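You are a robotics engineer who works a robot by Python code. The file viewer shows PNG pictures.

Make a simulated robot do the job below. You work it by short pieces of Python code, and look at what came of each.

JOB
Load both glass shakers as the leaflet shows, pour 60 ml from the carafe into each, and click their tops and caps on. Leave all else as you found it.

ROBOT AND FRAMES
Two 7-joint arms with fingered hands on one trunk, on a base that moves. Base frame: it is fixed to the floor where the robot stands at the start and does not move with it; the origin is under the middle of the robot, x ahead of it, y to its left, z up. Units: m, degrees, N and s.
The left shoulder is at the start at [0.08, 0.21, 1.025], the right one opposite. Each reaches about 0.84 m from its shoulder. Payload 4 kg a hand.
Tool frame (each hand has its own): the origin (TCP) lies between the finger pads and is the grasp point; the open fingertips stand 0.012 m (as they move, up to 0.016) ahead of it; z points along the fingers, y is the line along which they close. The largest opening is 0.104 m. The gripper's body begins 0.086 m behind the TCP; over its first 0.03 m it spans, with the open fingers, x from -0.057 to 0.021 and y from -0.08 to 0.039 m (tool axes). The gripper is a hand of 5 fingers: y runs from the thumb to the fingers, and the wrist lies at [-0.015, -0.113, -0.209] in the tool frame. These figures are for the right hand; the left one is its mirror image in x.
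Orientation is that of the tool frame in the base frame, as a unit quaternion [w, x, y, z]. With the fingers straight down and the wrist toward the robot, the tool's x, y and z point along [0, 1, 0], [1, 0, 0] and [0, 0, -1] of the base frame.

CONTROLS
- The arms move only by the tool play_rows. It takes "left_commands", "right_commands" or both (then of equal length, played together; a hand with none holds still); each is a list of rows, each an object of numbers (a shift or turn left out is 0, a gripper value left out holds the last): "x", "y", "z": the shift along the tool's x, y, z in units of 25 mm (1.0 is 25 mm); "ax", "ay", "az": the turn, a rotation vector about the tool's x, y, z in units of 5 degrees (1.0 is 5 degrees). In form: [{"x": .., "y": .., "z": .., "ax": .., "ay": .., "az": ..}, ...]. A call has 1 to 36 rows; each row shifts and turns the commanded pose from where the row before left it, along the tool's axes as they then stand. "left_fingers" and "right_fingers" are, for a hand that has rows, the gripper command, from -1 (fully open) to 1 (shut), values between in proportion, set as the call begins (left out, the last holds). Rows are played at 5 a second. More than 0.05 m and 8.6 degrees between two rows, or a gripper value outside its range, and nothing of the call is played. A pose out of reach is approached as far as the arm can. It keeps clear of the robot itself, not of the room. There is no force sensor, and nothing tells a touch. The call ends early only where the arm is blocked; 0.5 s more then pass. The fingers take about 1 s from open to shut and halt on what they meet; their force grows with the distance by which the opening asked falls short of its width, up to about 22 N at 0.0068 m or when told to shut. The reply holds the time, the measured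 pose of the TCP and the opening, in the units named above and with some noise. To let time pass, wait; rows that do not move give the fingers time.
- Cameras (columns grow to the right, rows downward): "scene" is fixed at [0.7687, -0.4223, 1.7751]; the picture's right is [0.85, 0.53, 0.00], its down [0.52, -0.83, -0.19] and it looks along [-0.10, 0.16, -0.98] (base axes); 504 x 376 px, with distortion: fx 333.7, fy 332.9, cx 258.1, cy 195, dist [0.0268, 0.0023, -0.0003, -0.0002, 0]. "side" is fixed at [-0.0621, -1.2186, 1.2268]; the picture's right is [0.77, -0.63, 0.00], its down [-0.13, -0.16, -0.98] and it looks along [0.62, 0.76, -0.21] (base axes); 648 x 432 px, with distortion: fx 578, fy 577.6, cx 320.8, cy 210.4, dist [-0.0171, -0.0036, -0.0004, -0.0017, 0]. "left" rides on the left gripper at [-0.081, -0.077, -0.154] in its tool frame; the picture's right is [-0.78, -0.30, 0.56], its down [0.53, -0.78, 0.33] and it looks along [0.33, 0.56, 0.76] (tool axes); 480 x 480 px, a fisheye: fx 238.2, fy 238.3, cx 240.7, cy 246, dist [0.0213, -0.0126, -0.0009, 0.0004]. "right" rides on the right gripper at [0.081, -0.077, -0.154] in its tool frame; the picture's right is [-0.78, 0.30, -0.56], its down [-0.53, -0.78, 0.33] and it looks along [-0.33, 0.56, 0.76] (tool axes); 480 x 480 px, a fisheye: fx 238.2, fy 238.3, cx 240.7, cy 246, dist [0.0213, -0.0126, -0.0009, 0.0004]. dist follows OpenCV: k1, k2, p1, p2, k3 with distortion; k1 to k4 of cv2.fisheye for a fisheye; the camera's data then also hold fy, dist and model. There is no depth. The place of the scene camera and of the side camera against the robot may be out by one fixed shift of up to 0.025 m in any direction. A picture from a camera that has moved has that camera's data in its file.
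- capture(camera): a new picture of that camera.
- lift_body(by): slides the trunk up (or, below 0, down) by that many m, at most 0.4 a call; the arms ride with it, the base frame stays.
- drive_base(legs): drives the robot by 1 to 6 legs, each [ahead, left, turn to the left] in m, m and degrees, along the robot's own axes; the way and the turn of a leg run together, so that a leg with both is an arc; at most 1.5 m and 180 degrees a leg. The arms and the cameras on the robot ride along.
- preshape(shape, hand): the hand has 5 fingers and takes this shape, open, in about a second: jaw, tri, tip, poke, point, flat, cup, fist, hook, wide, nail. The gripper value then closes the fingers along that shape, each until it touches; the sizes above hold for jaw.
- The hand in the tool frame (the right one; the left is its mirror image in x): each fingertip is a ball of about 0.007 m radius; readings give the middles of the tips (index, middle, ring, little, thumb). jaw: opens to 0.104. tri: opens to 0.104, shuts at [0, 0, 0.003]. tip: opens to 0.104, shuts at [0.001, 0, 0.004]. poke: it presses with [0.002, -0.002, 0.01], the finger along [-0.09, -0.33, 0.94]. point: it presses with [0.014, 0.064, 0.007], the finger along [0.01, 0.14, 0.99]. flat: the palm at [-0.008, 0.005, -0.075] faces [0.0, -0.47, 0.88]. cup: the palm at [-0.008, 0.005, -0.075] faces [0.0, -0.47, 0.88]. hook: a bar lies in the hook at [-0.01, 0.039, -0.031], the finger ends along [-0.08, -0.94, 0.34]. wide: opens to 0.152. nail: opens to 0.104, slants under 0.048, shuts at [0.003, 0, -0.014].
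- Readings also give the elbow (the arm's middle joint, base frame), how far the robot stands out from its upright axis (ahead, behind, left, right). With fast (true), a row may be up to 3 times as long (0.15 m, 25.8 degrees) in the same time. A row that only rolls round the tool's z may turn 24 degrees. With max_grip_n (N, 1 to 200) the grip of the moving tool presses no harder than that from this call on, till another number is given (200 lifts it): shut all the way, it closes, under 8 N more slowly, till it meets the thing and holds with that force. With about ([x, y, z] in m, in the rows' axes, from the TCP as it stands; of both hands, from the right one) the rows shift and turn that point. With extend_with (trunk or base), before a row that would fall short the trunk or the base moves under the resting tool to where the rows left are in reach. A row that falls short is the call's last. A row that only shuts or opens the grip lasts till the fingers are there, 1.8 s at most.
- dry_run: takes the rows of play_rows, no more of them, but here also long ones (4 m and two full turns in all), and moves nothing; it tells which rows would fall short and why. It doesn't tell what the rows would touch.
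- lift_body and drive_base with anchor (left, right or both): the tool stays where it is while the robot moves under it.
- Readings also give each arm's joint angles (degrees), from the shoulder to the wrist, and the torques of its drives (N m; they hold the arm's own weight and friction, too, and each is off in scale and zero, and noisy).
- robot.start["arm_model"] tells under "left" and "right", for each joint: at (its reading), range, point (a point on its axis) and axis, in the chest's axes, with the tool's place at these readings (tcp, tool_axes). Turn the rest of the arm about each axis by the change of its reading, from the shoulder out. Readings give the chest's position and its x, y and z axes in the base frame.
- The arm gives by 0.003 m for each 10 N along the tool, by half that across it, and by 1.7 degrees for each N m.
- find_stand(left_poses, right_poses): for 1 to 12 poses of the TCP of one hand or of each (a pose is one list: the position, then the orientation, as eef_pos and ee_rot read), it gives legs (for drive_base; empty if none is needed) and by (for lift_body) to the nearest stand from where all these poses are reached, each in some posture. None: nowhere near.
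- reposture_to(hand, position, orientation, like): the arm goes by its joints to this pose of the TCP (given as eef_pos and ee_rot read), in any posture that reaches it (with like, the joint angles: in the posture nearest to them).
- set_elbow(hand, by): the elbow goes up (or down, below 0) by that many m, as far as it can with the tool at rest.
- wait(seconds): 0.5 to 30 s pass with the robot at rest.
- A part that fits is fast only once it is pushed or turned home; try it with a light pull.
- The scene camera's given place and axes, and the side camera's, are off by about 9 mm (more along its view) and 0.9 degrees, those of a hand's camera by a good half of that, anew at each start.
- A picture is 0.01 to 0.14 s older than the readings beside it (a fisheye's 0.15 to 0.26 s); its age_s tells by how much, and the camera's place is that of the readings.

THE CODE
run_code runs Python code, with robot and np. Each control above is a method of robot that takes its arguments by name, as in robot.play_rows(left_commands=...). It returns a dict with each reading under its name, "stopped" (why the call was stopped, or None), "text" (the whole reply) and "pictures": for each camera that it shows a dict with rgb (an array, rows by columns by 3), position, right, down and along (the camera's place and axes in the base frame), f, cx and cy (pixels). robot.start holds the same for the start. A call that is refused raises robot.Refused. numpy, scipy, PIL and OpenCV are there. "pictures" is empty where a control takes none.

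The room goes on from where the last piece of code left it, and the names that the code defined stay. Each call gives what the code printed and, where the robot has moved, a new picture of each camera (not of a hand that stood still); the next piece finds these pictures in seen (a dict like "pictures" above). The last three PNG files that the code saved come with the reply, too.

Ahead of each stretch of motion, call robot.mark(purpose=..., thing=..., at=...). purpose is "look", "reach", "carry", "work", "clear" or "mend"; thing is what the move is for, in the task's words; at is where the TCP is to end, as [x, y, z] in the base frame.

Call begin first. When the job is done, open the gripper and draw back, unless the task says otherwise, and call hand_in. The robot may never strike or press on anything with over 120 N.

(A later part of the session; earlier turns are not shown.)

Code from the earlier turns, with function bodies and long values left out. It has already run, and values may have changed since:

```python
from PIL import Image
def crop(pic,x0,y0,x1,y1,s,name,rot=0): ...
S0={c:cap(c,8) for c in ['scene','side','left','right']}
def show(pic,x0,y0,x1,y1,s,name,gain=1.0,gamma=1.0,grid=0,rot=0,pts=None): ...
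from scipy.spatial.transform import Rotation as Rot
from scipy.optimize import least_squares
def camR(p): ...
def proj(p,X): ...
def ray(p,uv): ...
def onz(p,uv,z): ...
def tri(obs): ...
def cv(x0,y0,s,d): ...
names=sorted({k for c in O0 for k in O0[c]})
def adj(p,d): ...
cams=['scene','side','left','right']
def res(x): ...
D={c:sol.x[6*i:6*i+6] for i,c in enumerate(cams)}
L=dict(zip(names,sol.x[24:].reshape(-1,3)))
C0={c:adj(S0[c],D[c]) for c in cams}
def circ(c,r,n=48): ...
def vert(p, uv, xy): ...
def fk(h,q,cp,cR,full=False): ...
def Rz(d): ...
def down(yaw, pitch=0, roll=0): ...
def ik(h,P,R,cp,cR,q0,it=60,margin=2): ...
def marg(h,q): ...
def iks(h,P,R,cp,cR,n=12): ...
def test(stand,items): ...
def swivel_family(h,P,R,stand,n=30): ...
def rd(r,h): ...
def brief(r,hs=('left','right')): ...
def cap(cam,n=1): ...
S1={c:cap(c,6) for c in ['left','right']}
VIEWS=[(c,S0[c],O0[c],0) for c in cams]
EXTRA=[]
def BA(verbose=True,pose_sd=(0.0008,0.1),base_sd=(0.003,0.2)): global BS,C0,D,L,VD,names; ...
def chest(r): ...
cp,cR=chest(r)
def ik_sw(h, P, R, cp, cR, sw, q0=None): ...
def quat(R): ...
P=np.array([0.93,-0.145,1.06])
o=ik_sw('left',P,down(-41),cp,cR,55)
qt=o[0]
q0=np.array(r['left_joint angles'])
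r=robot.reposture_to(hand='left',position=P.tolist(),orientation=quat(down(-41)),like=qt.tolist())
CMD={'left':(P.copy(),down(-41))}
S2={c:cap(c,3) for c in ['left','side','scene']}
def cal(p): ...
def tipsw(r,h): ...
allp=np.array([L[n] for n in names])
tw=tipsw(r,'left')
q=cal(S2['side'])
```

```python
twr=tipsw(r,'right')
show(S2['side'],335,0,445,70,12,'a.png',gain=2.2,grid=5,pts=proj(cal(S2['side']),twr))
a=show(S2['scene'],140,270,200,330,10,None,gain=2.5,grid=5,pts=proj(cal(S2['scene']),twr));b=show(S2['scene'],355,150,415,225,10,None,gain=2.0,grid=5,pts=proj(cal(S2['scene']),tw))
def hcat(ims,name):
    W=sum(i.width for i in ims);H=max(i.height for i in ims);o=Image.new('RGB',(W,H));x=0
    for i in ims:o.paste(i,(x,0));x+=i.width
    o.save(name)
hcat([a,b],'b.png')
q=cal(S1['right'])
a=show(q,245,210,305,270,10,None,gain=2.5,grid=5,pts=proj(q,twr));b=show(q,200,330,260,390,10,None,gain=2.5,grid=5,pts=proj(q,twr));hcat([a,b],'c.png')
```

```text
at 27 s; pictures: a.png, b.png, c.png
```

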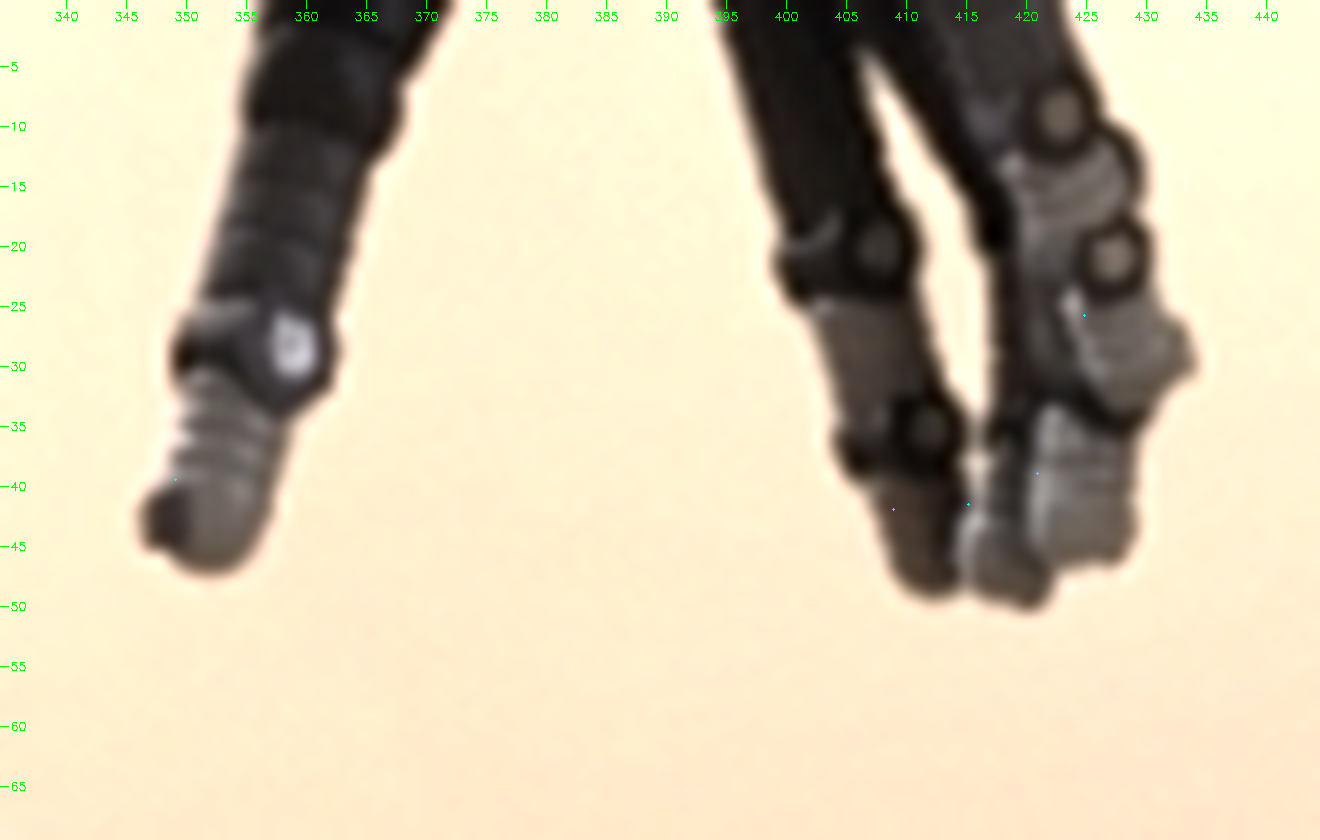

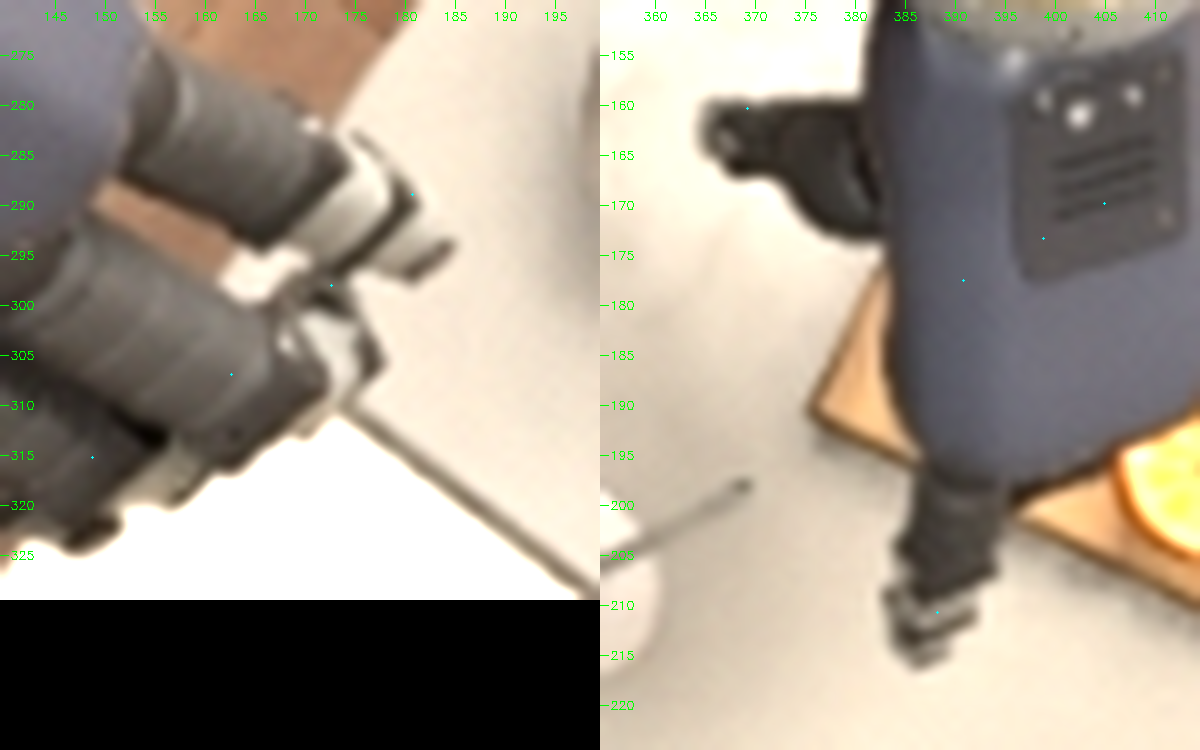

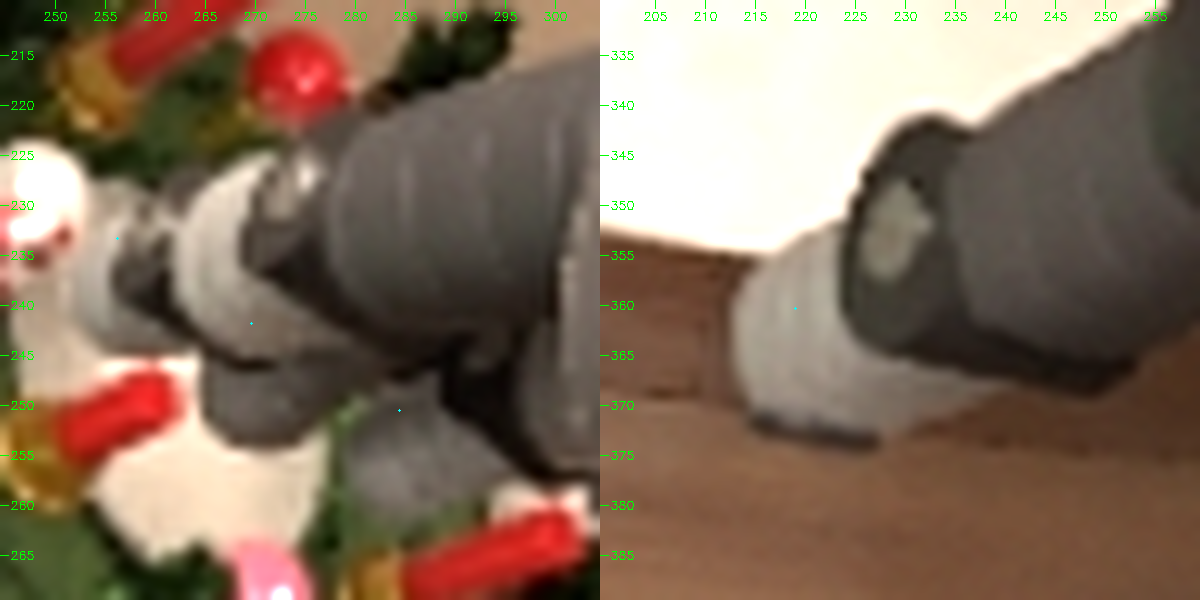

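```python
def darkblob(p,uv,rad=3.5):
    g=p['f32'].mean(2) if 'f32' in p else p['rgb'].mean(2)
    u,v=uv
    for it in range(4):
        x0,y0=int(round(u)),int(round(v));k=int(rad+2)
        yy,xx=np.mgrid[y0-k:y0+k+1,x0-k:x0+k+1];s=g[y0-k:y0+k+1,x0-k:x0+k+1];m=np.hypot(xx-u,yy-v)<=rad
        lo=s[m].min();hi=np.percentile(s[m],75);w=np.clip((lo+hi)/2+0.15*(hi-lo)-s,0,None)*m
        u,v=(w*xx).sum()/w.sum(),(w*yy).sum()/w.sum()
    return (u,v)
q=cal(S2['left'])
ob={k:darkblob(q,proj(q,L[k])[0],3 if k[0]!='R' else 2.5) for k in 'Y1 Y2 Y3 O1 O2 G2 R1'.split()}
ob.update(cv(160,170,5,dict(Ab=(795,692),At=(573,622),Bb=(441,540),Ltl=(123,85),Lbl=(937,535),Mfl=(845,1070),I4=(535,1470))))
ob.update(cv(280,0,3.5,dict(Mfr=(410,779),Mnr=(645,851),Mnl=(400,1460),pink=(535,1153),Car=(467,297),Ltr=(55,57),Lbr=(405,370),Ct=(681,638))))
VIEWS.append(('left',S2['left'],ob,1))
KP=[('side',S0['side'],tw[0],(379.7,148.6),0.6),('side',S0['side'],tw[4],(331.9,148.3),0.6),('side',S0['side'],twr[4],(352.2,43.2),0.9),('side',S0['side'],twr[0],(412.3,45.6),0.9),
('scene',S0['scene'],tw[0],(386.3,212.8),1.0),('scene',S0['scene'],tw[4],(367.3,162.5),1.0),('scene',S0['scene'],twr[0],(180,293),1.5),
('left',S2['left'],tw[0],(223.5,233.3),1.3),('left',S2['left'],tw[4],(268.5,360.5),1.5),
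('right',S1['right'],twr[0],(259,237),1.8),('right',S1['right'],twr[1],(271,246.5),1.8),('right',S1['right'],twr[4],(222,364),1.8)]
def kpres(x,pts):
    return np.concatenate([(proj(adj(p,x[6*cams.index(c):6*cams.index(c)+6]),X)[0]-uv)/s for c,p,X,uv,s in KP])
EXTRA[:]=[kpres]
BA()
for c,p,X,uv,s in KP: print(c,proj(adj(p,D[c]),X)[0]-uv)
```

```text
scene [ 0.0227 -0.0049 -0.011 ] [-0.5534 -0.0389  0.395 ] sd [0.0023 0.002  0.0018]
side [ 0.0046 -0.0054  0.0274] [-0.5887 -0.0556  0.2567] sd [0.0032 0.0025 0.0035]
left [ 0.      0.001  -0.0019] [-0.3685 -0.2754  0.7191] sd [0.0008 0.0008 0.0011]
right [-0.0036 -0.0048 -0.0098] [-0.0321 -0.3123  0.1413] sd [0.001  0.0012 0.0015]
base [0.0001 0.0011] 0.05489899693102167
0 scene rms 0.25 [] [-0.  0.  0.] [ 0. -0.  0.]
1 side rms 0.38 [('R3', np.float64(1.0))] [ 0.  0. -0.] [ 0. -0.  0.]
2 left rms 0.32 [] [-0.0002 -0.0002 -0.0001] [-0.0252  0.0113 -0.0385]
3 right rms 0.40 [] [-0.0001  0.0001 -0.0001] [-0.0458  0.0018  0.002 ]
4 left rms 0.33 [('At', np.float64(1.1))] [-0.      0.0001  0.0003] [ 0.0187 -0.0603  0.0615]
5 right rms 0.32 [('Bt', np.float64(1.1))] [ 0.0001  0.0003 -0.0003] [ 0.0126 -0.0061  0.0078]
6 left rms 0.27 [] [ 0.0002  0.0005 -0.0004] [-0.0246  0.0294  0.0028]
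Ab [ 0.9452 -0.1477  0.8029] [0.0011 0.001  0.0017]
At [ 0.9451 -0.1475  0.9779] [0.0011 0.001  0.0014]
Bb [ 1.113  -0.1503  0.8027] [0.0015 0.0013 0.0018]
Bt [ 1.1132 -0.1503  0.9776] [0.0015 0.0013 0.0015]
Car [ 0.834  -0.4688  0.9907] [0.001  0.0009 0.0012]
Ct [ 0.7263 -0.4084  0.8624] [0.0011 0.0009 0.0014]
G1 [ 1.0164 -0.0267  0.8217] [0.0014 0.0014 0.0016]
G2 [1.077  0.1184 0.8219] [0.0017 0.0018 0.0017]
I1 [0.7401 0.1166 0.8451] [0.0014 0.0017 0.0015]
I2 [0.7795 0.1885 0.8451] [0.0015 0.0019 0.0015]
I3 [0.8301 0.1487 0.8449] [0.0015 0.0018 0.0015]
I4 [0.8865 0.1453 0.845 ] [0.0014 0.0017 0.0015]
Lbl [ 0.9156 -0.2166  0.803 ] [0.0012 0.001  0.0016]
Lbr [ 0.8934 -0.6369  0.8033] [0.0015 0.0013 0.0016]
Ltl [ 1.066  -0.2247  1.0642] [0.0012 0.001  0.0011]
Ltr [ 1.0428 -0.646   1.0637] [0.0015 0.0013 0.0012]
Mfl [ 0.8728 -0.0355  0.8055] [0.0012 0.0013 0.0016]
Mfr [ 0.8557 -0.3331  0.8053] [0.0011 0.0009 0.0015]
Mnl [ 0.7439 -0.0284  0.8052] [0.0011 0.0013 0.0015]
Mnr [ 0.7269 -0.3264  0.8049] [0.0011 0.0009 0.0015]
O1 [1.0119 0.0435 0.8218] [0.0014 0.0015 0.0017]
O2 [1.0864 0.0463 0.8217] [0.0016 0.0016 0.0017]
O3 [ 1.0869 -0.0218  0.8217] [0.0016 0.0016 0.0017]
R1 [1.0073 0.1143 0.8246] [0.0016 0.0018 0.0018]
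R2 [1.1423 0.1945 0.8244] [0.0021 0.0022 0.0018]
R3 [ 1.1563 -0.012   0.8246] [0.0018 0.0017 0.0018]
Scap [ 0.8175 -0.5462  0.823 ] [0.0014 0.0012 0.002 ]
St [ 0.7127 -0.5391  0.8626] [0.0013 0.0011 0.0014]
Y1 [1.002  0.1839 0.8219] [0.0017 0.0019 0.0017]
Y2 [1.1416 0.1233 0.8218] [0.0019 0.0019 0.0017]
Y3 [1.1519 0.0531 0.8218] [0.0018 0.0018 0.0017]
pink [ 0.7472 -0.1776  0.81  ] [0.001  0.001  0.0015]
tc [0.6671 0.3047 0.8027] [0.0018 0.0025 0.0017]
side [-0.1412  0.1465]
side [-0.3491  0.4374]
side [-0.4939 -0.8297]
side [-0.751  -0.8872]
scene [0.0734 0.0585]
scene [0.0816 0.12  ]
scene [-0.3336 -0.656 ]
left [0.1416 0.0529]
left [-0.1577 -1.1603]
right [-1.1415  0.2705]
right [-0.1525 -1.0332]
right [ 0.4957 -2.7154]
at 27 s; pictures: none, as the robot has not moved
```

```python
from scipy.spatial.transform import Slerp
def mkpath(p0,R0,wps,vmax=0.042,wmax=7.5,acc=0.014,vend=0.008,vstart=0.012,rad=0.04,slow=None):
    """wps: list of (p,R or None). Rounded polyline, sampled in rows."""
    Ps=[np.array(p0,float)];Rs=[R0]
    for p,R in wps: Ps.append(np.array(p,float));Rs.append(Rs[-1] if R is None else R)
    n=len(Ps)
    seg=[max(np.linalg.norm(Ps[i+1]-Ps[i]),np.degrees(Rot.from_matrix(Rs[i].T@Rs[i+1]).magnitude())*vmax/wmax,1e-6) for i in range(n-1)]
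    s=np.r_[0,np.cumsum(seg)];sl=Slerp(s,Rot.from_matrix(np.array(Rs)))
    lin=lambda t:np.array([np.interp(t,s,[p[k] for p in Ps]) for k in range(3)])
    def pos(t):
        for i in range(1,n-1):
            r_=min(rad,seg[i-1]*0.5,seg[i]*0.5)
            if abs(t-s[i])<r_:
                u=(t-s[i]+r_)/(2*r_);return (1-u)**2*lin(s[i]-r_)+2*u*(1-u)*Ps[i]+u*u*lin(s[i]+r_)
        return lin(t)
    tt=np.linspace(0,s[-1],600)
    v=np.minimum(vmax,np.minimum(np.sqrt(vstart**2+2*acc*tt),np.sqrt(vend**2+2*acc*0.6*(s[-1]-tt))))
    if slow:
        for (a,b,vv) in slow:
            a=a if a>=0 else s[-1]+a;b=b if b>0 else s[-1]+b
            dist=np.maximum(0,np.maximum(a-tt,tt-b));v=np.minimum(v,np.sqrt(vv**2+2*acc*0.6*dist))
    T=np.r_[0,np.cumsum(np.diff(tt)/(0.5*(v[1:]+v[:-1])))];N=max(1,int(np.ceil(T[-1])))
    ts=np.interp(np.arange(1,N+1)*T[-1]/N,T,tt);ts[-1]=s[-1]
    return [(pos(t),sl(min(t,s[-1])).as_matrix()) for t in ts]
def torows(p,R,poses):
    rows=[]
    for p2,R2 in poses:
        d=R.T@(p2-p)/0.025;w=np.degrees(Rot.from_matrix(R.T@R2).as_rotvec())/5
        rows.append({k:float(round(x,5)) for k,x in zip(('x','y','z','ax','ay','az'),np.r_[d,w])});p,R=p2,R2
    return rows
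def gv(w): return float(np.clip(1-2*w/0.104,-1,1))
LAST={}
def play(h,poses,w=None,g=None,dry=False,quiet=False,**kw):
    global r
    p,R=CMD[h];rows=torows(p,R,poses)
    if dry:
        o=robot.dry_run(**{h+'_commands':rows});print(len(rows),'rows:',o['text'].split('\n')[0] if 'every row is in reach' in o else o['text']);return 'every row is in reach' in o
    if w is not None: g=gv(w)
    a={h+'_commands':rows};a.update(kw)
    if g is not None:a[h+'_fingers']=g
    r=robot.play_rows(**a);CMD[h]=poses[-1]
    pm,Rm=rd(r,h);e=pm-poses[-1][0];er=np.degrees(Rot.from_matrix(Rm@poses[-1][1].T).as_rotvec())
    if not quiet or r['stopped']:
        print('t',r['clock'],len(rows),'rows; stopped',r['stopped'],'pos',pm,'err mm',np.round(e*1000,1),'deg',np.round(er,1),'w',r[h+'_grip_width'],'elbow',r[h+'_elbow'],'q',r[h+'_joint angles'],'chest',r['chest position'])
    if r['stopped']: print(r['text']);raise RuntimeError('stopped')
    return r
def go(h,wps,w=None,g=None,dry=False,quiet=False,grip=None,**kw):
    poses=mkpath(*CMD[h],wps,**kw)
    return play(h,poses,w,g,dry,quiet,**({'max_grip_n':grip} if grip else {}))
def grip(h,w=None,g=None,n=1,force=None,quiet=False):
    return play(h,[CMD[h]]*n,w,g,False,quiet,**({'max_grip_n':force} if force else {}))
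RY=down(-41)
G=np.array([0.9451,-0.1476,0.974])-RY@np.array([-0.0005,0,0])
go('left',[(G+[0,0,0.03],RY),(G,RY)],w=0.028,vend=0.005)
print(r['left_fingertips']);print(r.keys(),r['pictures'].keys())
```

```text
t 30.2 5 rows; stopped None pos [ 0.9458 -0.1461  0.9736] err mm [ 0.4  1.1 -0.4] deg [0.1 0.  0. ] w 0.0304 elbow [0.7707, 0.2071, 1.0867] q [29.6, 50.7, -71.6, 94.6, 34.2, -73.6, 25.7] chest [0.4253, -0.0556, 1.2799]
[[0.0, 0.0182, 0.0027], [0.0094, -0.0039, -0.0471], [0.0246, -0.0066, -0.0551], [0.0358, -0.0088, -0.0624], [-0.0003, -0.0241, 0.0032]]
dict_keys(['stopped', 'text', 'clock', 'left_eef_pos', 'left_ee_rot', 'left_grip_width', 'left_shape', 'left_fingertips', 'left_joint angles', 'left_joint torques', 'left_elbow', 'right_eef_pos', 'right_ee_rot', 'right_grip_width', 'right_shape', 'right_fingertips', 'right_joint angles', 'right_joint torques', 'right_elbow', "left joints allow a turn about the tool's z of", 'trunk travel left (down, up)', 'robot x, y, heading', 'stands out', 'chest position', 'chest axes', 'pictures']) dict_keys([])
at 30 s; pictures: scene, left, side
```

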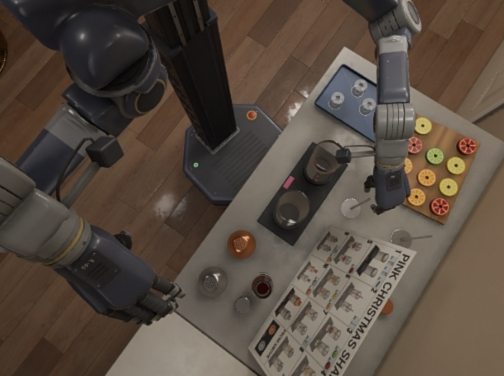

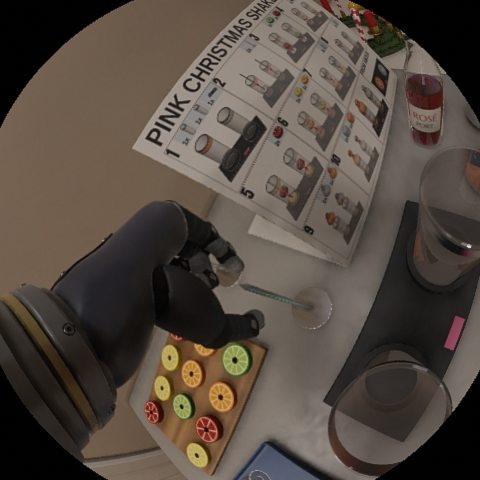

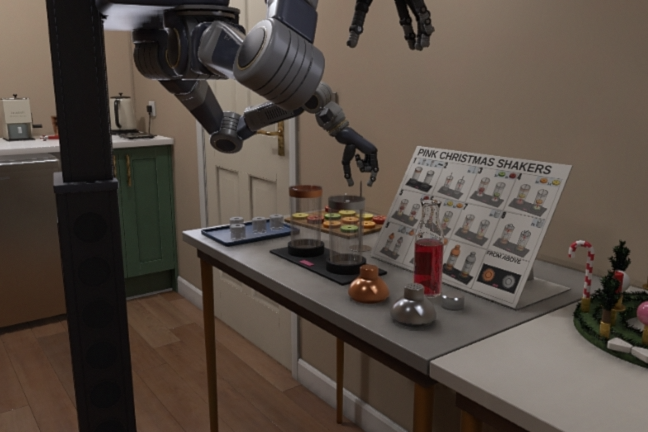

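```python
def sn(c):
    p=dict(seen[c]);p['cam']=c;return cal(p)
tw=tipsw(r,'left');rod=np.array([[0.9451,-0.1476,z] for z in np.arange(0.80,0.979,0.01)+0.008])
q=sn('left');a=show(q,195,225,335,355,6,None,gain=2.0,grid=10,pts=proj(q,np.vstack([rod,tw])))
q=sn('side');b=show(q,335,150,390,210,12,None,gain=2.0,grid=10,pts=proj(q,np.vstack([rod,tw])))
hcat([a,b],'a.png')
```

```text
at 30 s; pictures: a.png
```

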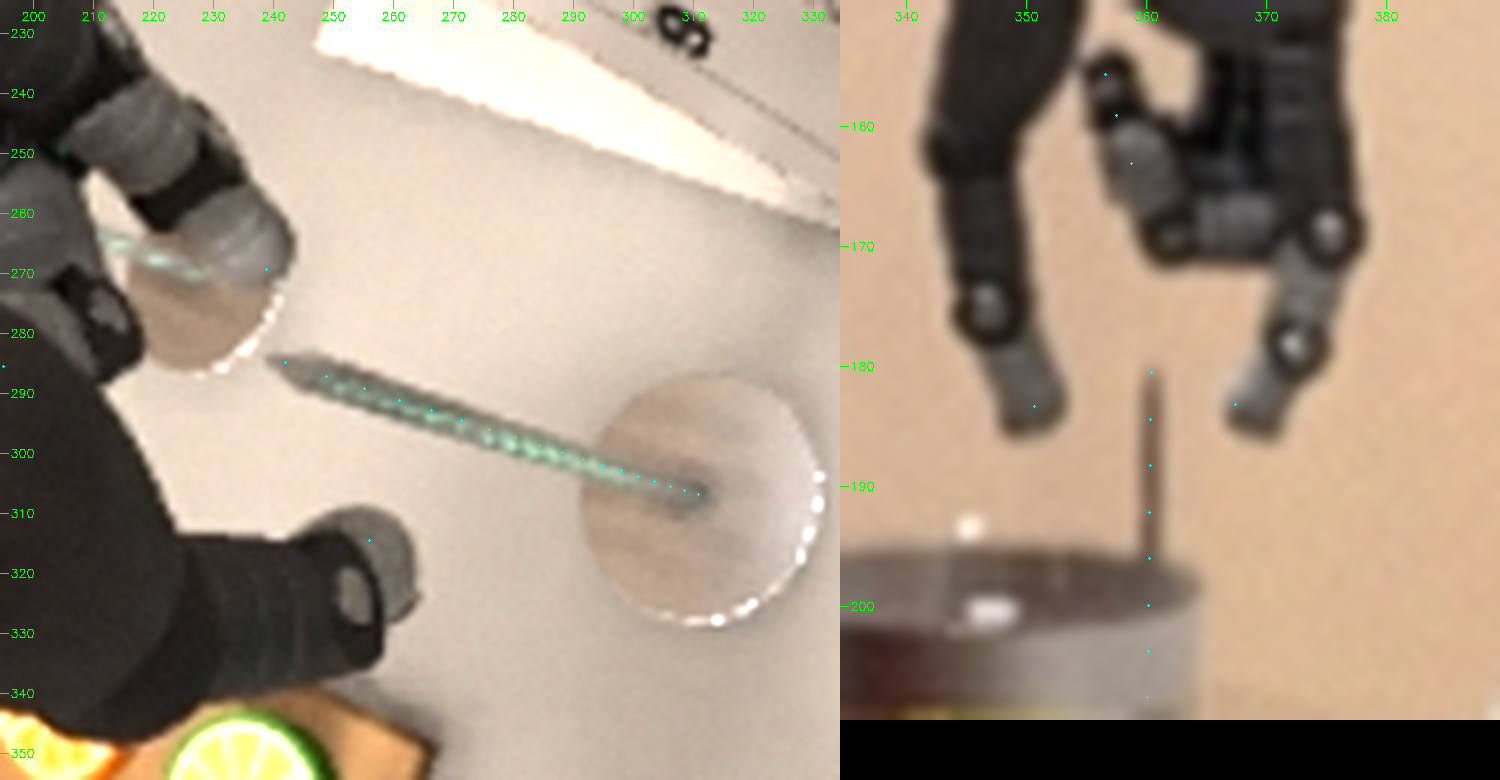

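```python
G=G+RY@np.array([-0.0013,0,0.004])
play('left',[(G,RY)])
grip('left',g=1,force=7);print(r['left_fingertips'])
```

```text
t 30.8 1 rows; stopped None pos [ 0.9438 -0.1485  0.9716] err mm [-0.8 -0.3  1.6] deg [0.1 0.  0. ] w 0.0271 elbow [0.7667, 0.2043, 1.0813] q [29.5, 50.2, -71.9, 94.3, 33.7, -73.1, 25.7] chest [0.4253, -0.0556, 1.2799]
t 32.3 1 rows; stopped None pos [ 0.9438 -0.1485  0.9717] err mm [-0.8 -0.3  1.7] deg [0.1 0.  0. ] w 0.0 elbow [0.7667, 0.2043, 1.0813] q [29.5, 50.2, -71.9, 94.3, 33.7, -73.1, 25.7] chest [0.4253, -0.0556, 1.2799]
[[-0.002, 0.0028, 0.004], [0.0083, -0.0036, -0.0492], [0.0252, -0.0073, -0.0571], [0.0363, -0.0085, -0.064], [0.0003, -0.0128, 0.0023]]
at 32 s; pictures: scene, left, side
```

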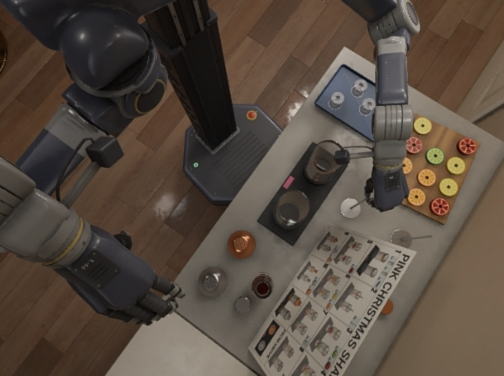

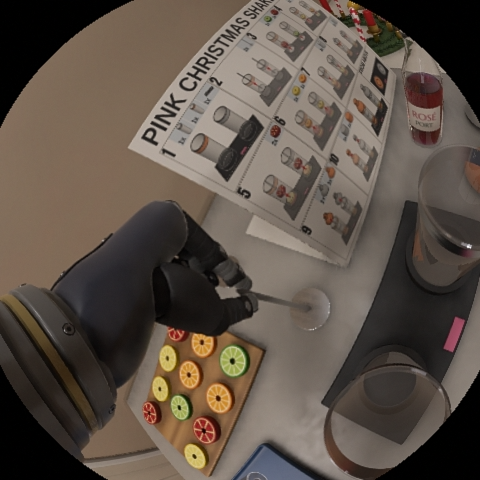

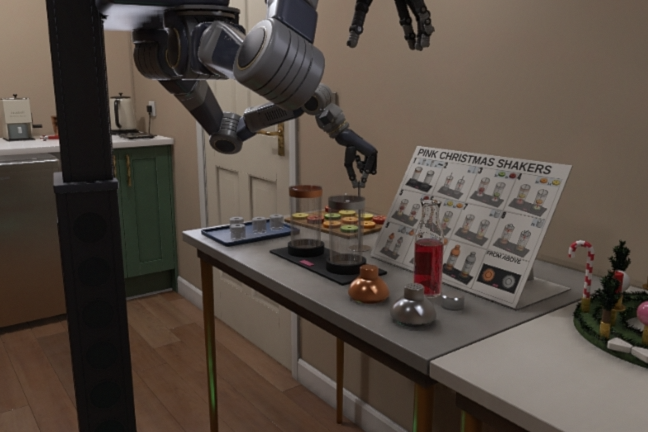

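```python
tw=tipsw(r,'left')
q=sn('left');a=show(q,195,225,335,355,6,None,gain=2.0,grid=10,pts=proj(q,np.vstack([rod,tw])))
q=sn('side');b=show(q,335,150,390,210,12,None,gain=2.0,grid=10,pts=proj(q,np.vstack([rod,tw])))
hcat([a,b],'a.png')
CU=np.array([0.8036,-0.1045,0.970]);SI=np.array([0.7955,-0.2635,0.970])
q=VD[6];pts=np.vstack([circ(CU,0.041),circ(SI,0.041),circ(CU*[1,1,0]+[0,0,0.812],0.032,24),circ(SI*[1,1,0]+[0,0,0.812],0.032,24)])
a=show(q,325,325,435,440,7,None,gain=1.8,grid=10,pts=proj(q,pts));b=show(q,380,185,480,305,7,None,gain=1.8,grid=10,pts=proj(q,pts));hcat([a,b],'b.png')
q=C0['side'];show(q,275,175,385,285,10,'c.png',gain=1.8,grid=10,pts=proj(q,pts))
```

```text
at 32 s; pictures: a.png, b.png, c.png
```

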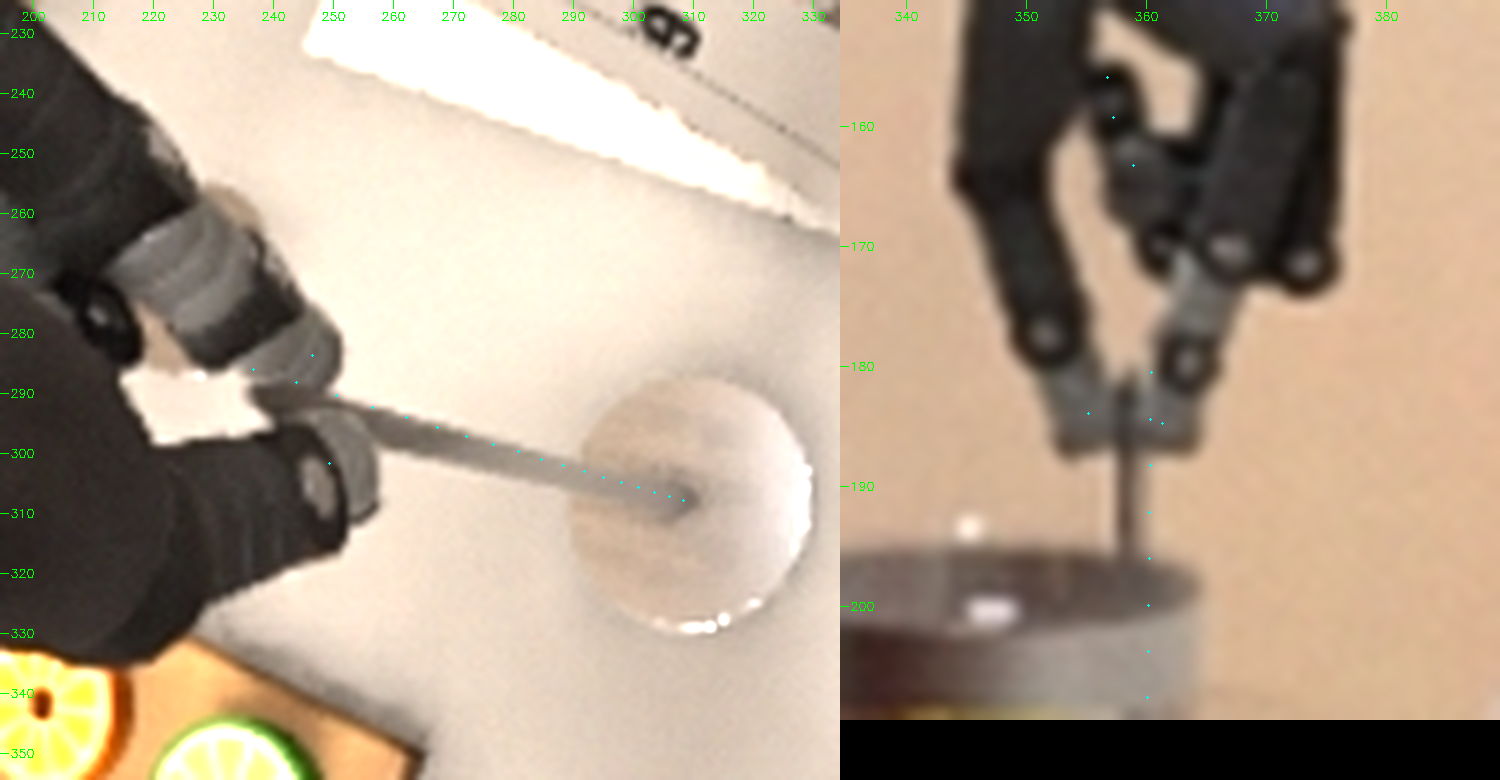

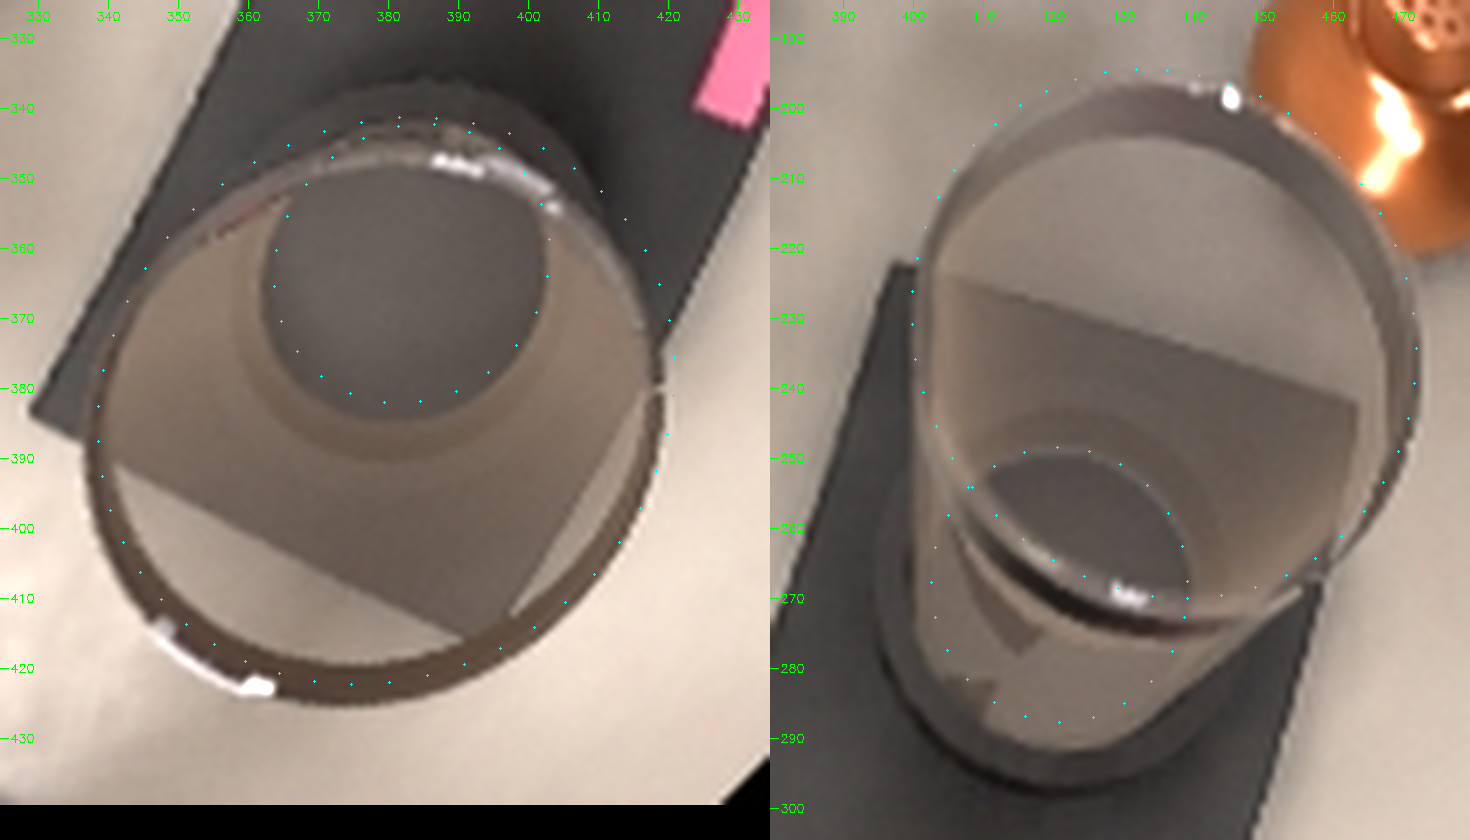

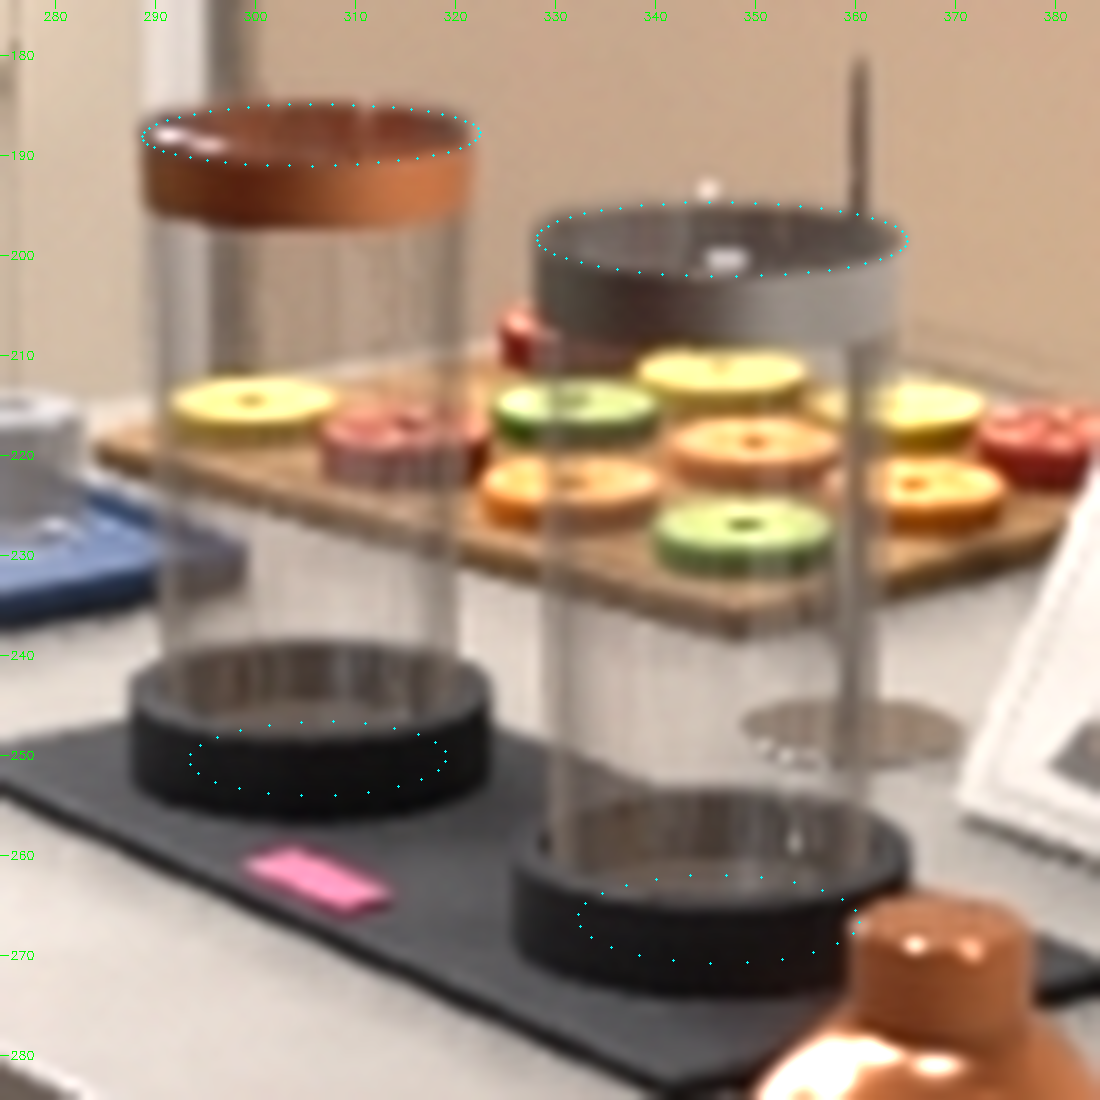

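```python
def circ_res(p,uv,c,rad):
    # pixel-ish distance of points from projected circle
    C=proj(p,circ(c,rad,360));out=[]
    for u in np.atleast_2d(uv):
        d=np.linalg.norm(C-u,axis=1);i=d.argmin();t=C[(i+1)%360]-C[i-1];n=np.array([t[1],-t[0]])/np.linalg.norm(t)
        out.append((u-C[i])@n)
    return np.array(out)
def cvl(x0,y0,s,l): return np.array([(x0+a/s-0.5,y0+b/s-0.5) for a,b in l])
def fitcirc(obs,c0,r0,fixz=False,fixr=False):
    def f(x):
        return np.concatenate([circ_res(p,uv,x[:3],x[3]) for p,uv in obs]+[[(x[2]-c0[2])*(1e5 if fixz else 1),(x[3]-r0)*(1e5 if fixr else 1)]])
    s=least_squares(f,np.r_[c0,r0],x_scale=0.001,diff_step=None);return s.x,np.round(s.fun,1)
cuo=[(VD[6],cvl(325,325,7,[(83,460),(103,560),(160,640),(250,692),(340,706),(450,688),(550,628),(630,520),(665,400),(645,300),(580,200),(500,148),(400,128),(300,150),(200,218),(120,320)])),
     (C0['side'],cvl(275,175,10,[(143,134),(472,134),(308,102),(308,166)])),
     (VD[4],cvl(200,240,7,[(601,810),(640,900),(730,941),(820,900),(858,810),(820,722),(730,689),(640,725)]))]
sio=[(VD[6],cvl(380,185,7,[(147,300),(157,230),(200,152),(280,100),(380,82),(490,105),(580,170),(635,270),(651,370),(630,470),(570,560),(360,606),(265,558),(185,470)])),
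     (C0['side'],cvl(275,175,10,[(533,240),(903,240),(718,204),(718,277)])),
     (VD[4],cvl(200,240,7,[(993,495),(1035,395),(1130,353),(1225,390),(1265,490),(1220,595),(1130,632),(1035,595)]))]
a=fitcirc(cuo,CU,0.041);b=fitcirc(sio,SI,0.041);print(a,b)
CU=a[0][:3];SI=b[0][:3]
print(fitcirc([(VD[6],cvl(325,325,7,[(260,285),(290,375),(400,423),(510,365),(547,260),(290,200)]))],np.r_[CU[:2],0.812],0.032,fixz=True))
```

```text
(array([ 0.8038, -0.101 ,  0.9684,  0.0418]), array([ 0. , -0.6, -0.7, -0.4, -0.1, -0.2,  0.1,  0.7,  0.2,  0.7,  0.2, -0.4, -0.9, -0.3,  1. ,  1. ,  0.4,  0.1, -0.6,  0.5,  0.2,  1.1,  0.4, -0.3, -1.4,
       -1. ,  0.4,  0.5, -0. ,  0. ])) (array([ 0.7947, -0.2619,  0.97  ,  0.0413]), array([ 0.5, -0.4, -0.8,  0.1,  0.6,  0.2, -0.3,  0.1,  0.1,  0.1, -0.4,  0. ,  0.4,  0.3,  0.4, -0.2,  0.2, -0.1, -0.3, -0.3,  0.1,  0.2,  0. , -0.4, -0.2,
       -0. , -0. ,  0. ]))
(array([ 0.804 , -0.1009,  0.812 ,  0.0333]), array([-0. ,  0.1, -0.1,  0. ,  0. , -0. ,  0. ,  0. ]))
at 32 s; pictures: none, as the robot has not moved
```

```python
off=RY@np.array([-0.0008,-0.004,0])
T=np.r_[CU[:2]-off[:2],1.156]
wps=[(np.r_[G[:2],1.0],RY),(np.r_[G[:2]*0.8+T[:2]*0.2,1.165],RY),(T,RY)]
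robot.mark(purpose='carry',thing='skewer',at=[0.804,-0.1,0.98])
if go('left',wps,dry=True,vmax=0.03,acc=0.008,vstart=0.006,vend=0.005):
    go('left',wps,vmax=0.03,acc=0.008,vstart=0.006,vend=0.005)
```

```text
14 rows: every row is in reach
t 35.6 14 rows; stopped None pos [ 0.8083 -0.103   1.1546] err mm [ 1.   0.  -1.4] deg [0.1 0.  0. ] w 0.0001 elbow [0.83, 0.2368, 1.2294] q [31.7, 82.3, -62.3, 124.8, 65.7, -99.0, 56.2] chest [0.4271, -0.0556, 1.2812]
at 36 s; pictures: scene, left, side
```

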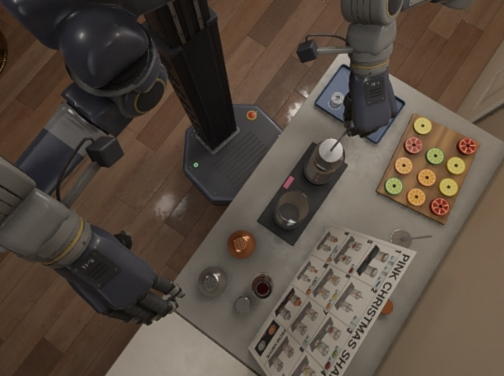

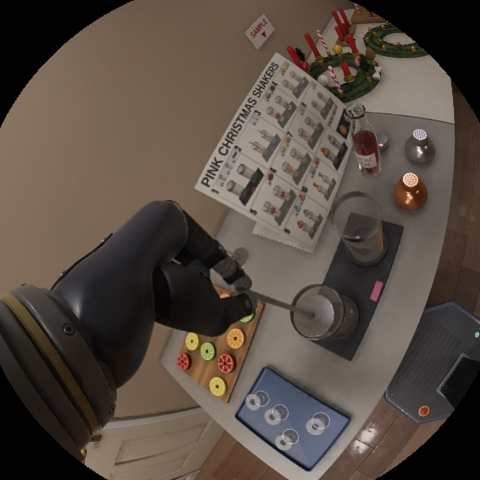

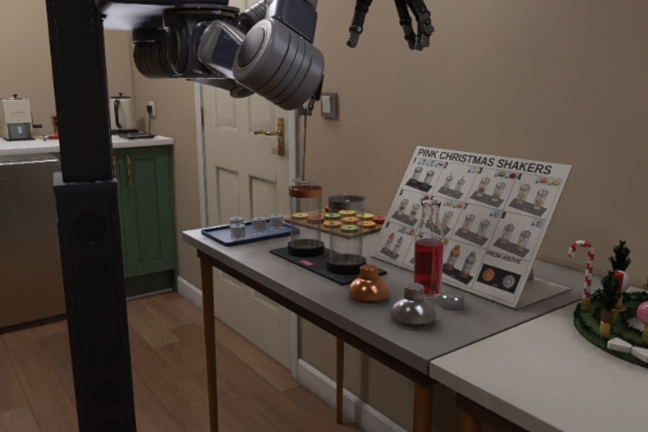

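```python
S3={c:cap(c,2) for c in ['left','side','scene']}
pts=np.vstack([circ(CU,0.0415)])
q=cal(S3['left']);a=show(q,275,270,365,355,7,None,gain=1.8,grid=10,pts=proj(q,pts))
q=cal(S3['side']);b=show(q,280,110,330,205,8,None,gain=1.8,grid=10,pts=proj(q,pts))
q=cal(S3['scene']);c=show(q,300,125,360,190,8,None,gain=1.4,grid=10,pts=proj(q,pts))
hcat([a,b,c],'a.png')
```

```text
at 36 s; pictures: a.png
```

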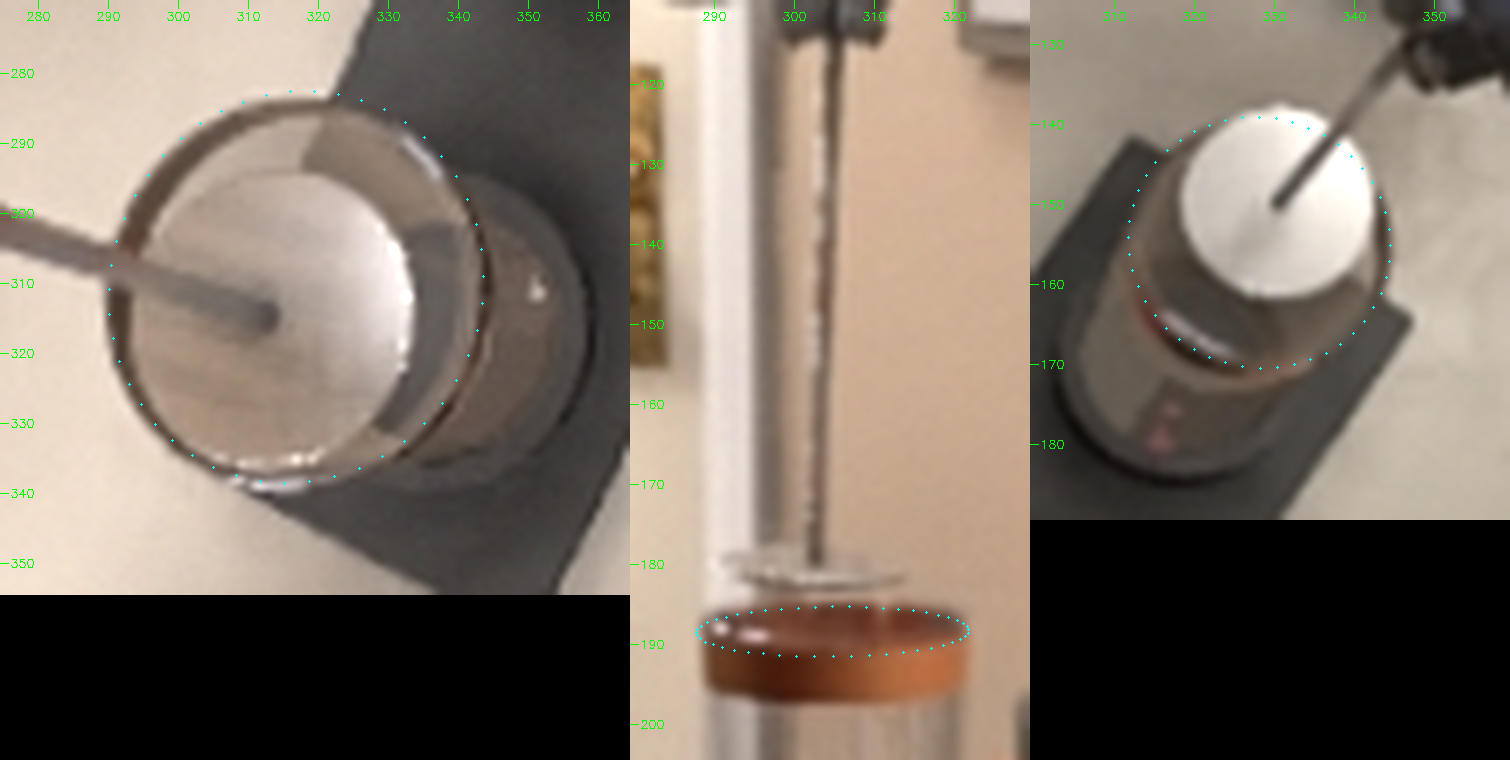

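```python
dc,e=tri([(cal(S3['left']),(313.4-0.3,314.5-1.2)),(cal(S3['side']),(302.8-0.2,180.3)),(cal(S3['scene']),(330.4,149.9-0.3))]);print(dc,e,dc-CU)
```

```text
[ 0.8008 -0.0954  0.9881] [array([-1. ,  0.3]), array([-0.2, -0. ]), array([-0.5,  0.3])] [-0.003   0.0056  0.0197]
at 36 s; pictures: none, as the robot has not moved
```

```python
pinch=T+RY@np.array([-0.0008,-0.004,0.004])
v=dc-pinch;v/=np.linalg.norm(v);ax=np.cross(v,[0,0,-1]);Rc=Rot.from_rotvec(ax).as_matrix();print(np.degrees(ax))
R2=Rc@RY;T2=pinch-R2@np.array([-0.0008,-0.004,0.004])
go('left',[(T2-[0,0,0.008],R2),(np.r_[T2[:2],0.9845],R2)],vmax=0.025,acc=0.008,vstart=0.005,vend=0.003,rad=0.004)
```

```text
[-1.9485 -1.0369 -0.    ]
t 38.1 10 rows; stopped None pos [ 0.8059 -0.1033  0.9858] err mm [-1.4 -0.4  1.3] deg [-0.  -0.1  0. ] w 0.0001 elbow [0.7656, 0.2835, 1.1299] q [46.3, 59.3, -100.9, 126.0, 27.7, -75.6, 55.1] chest [0.4256, -0.0554, 1.2803]
at 38 s; pictures: scene, left, side
```

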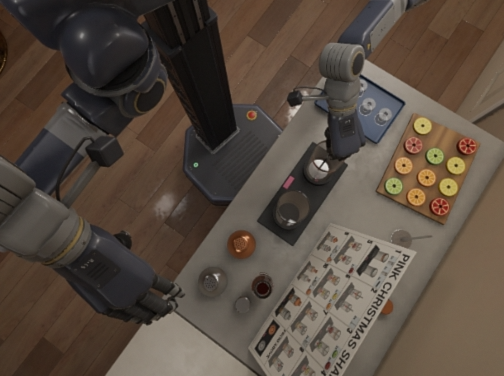

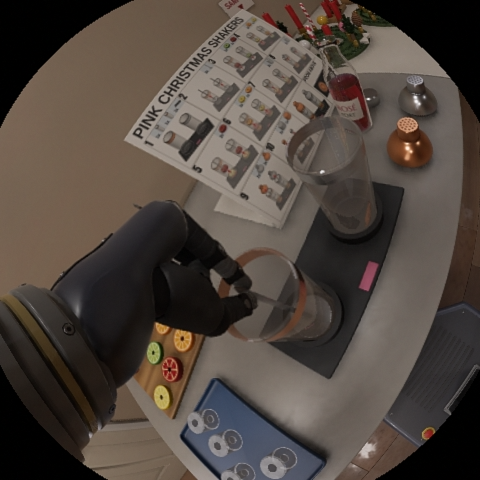

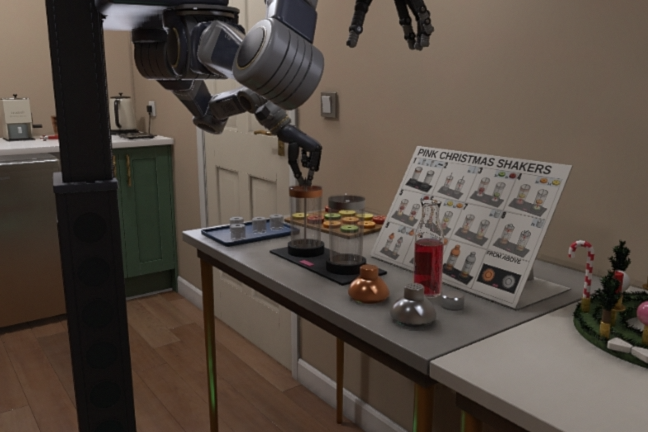

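```python
pts=np.vstack([circ(CU,0.0415),circ(np.r_[CU[:2],0.814],0.028,24)])
q=sn('left');a=show(q,210,240,350,360,6,None,gain=1.8,grid=10,pts=proj(q,pts))
q=sn('side');b=show(q,280,160,330,260,8,None,gain=1.8,grid=10,pts=proj(q,pts))
q=sn('scene');c=show(q,295,125,355,190,7,None,gain=1.4,grid=10,pts=proj(q,pts))
hcat([a,b,c],'a.png')
```

```text
at 38 s; pictures: a.png
```

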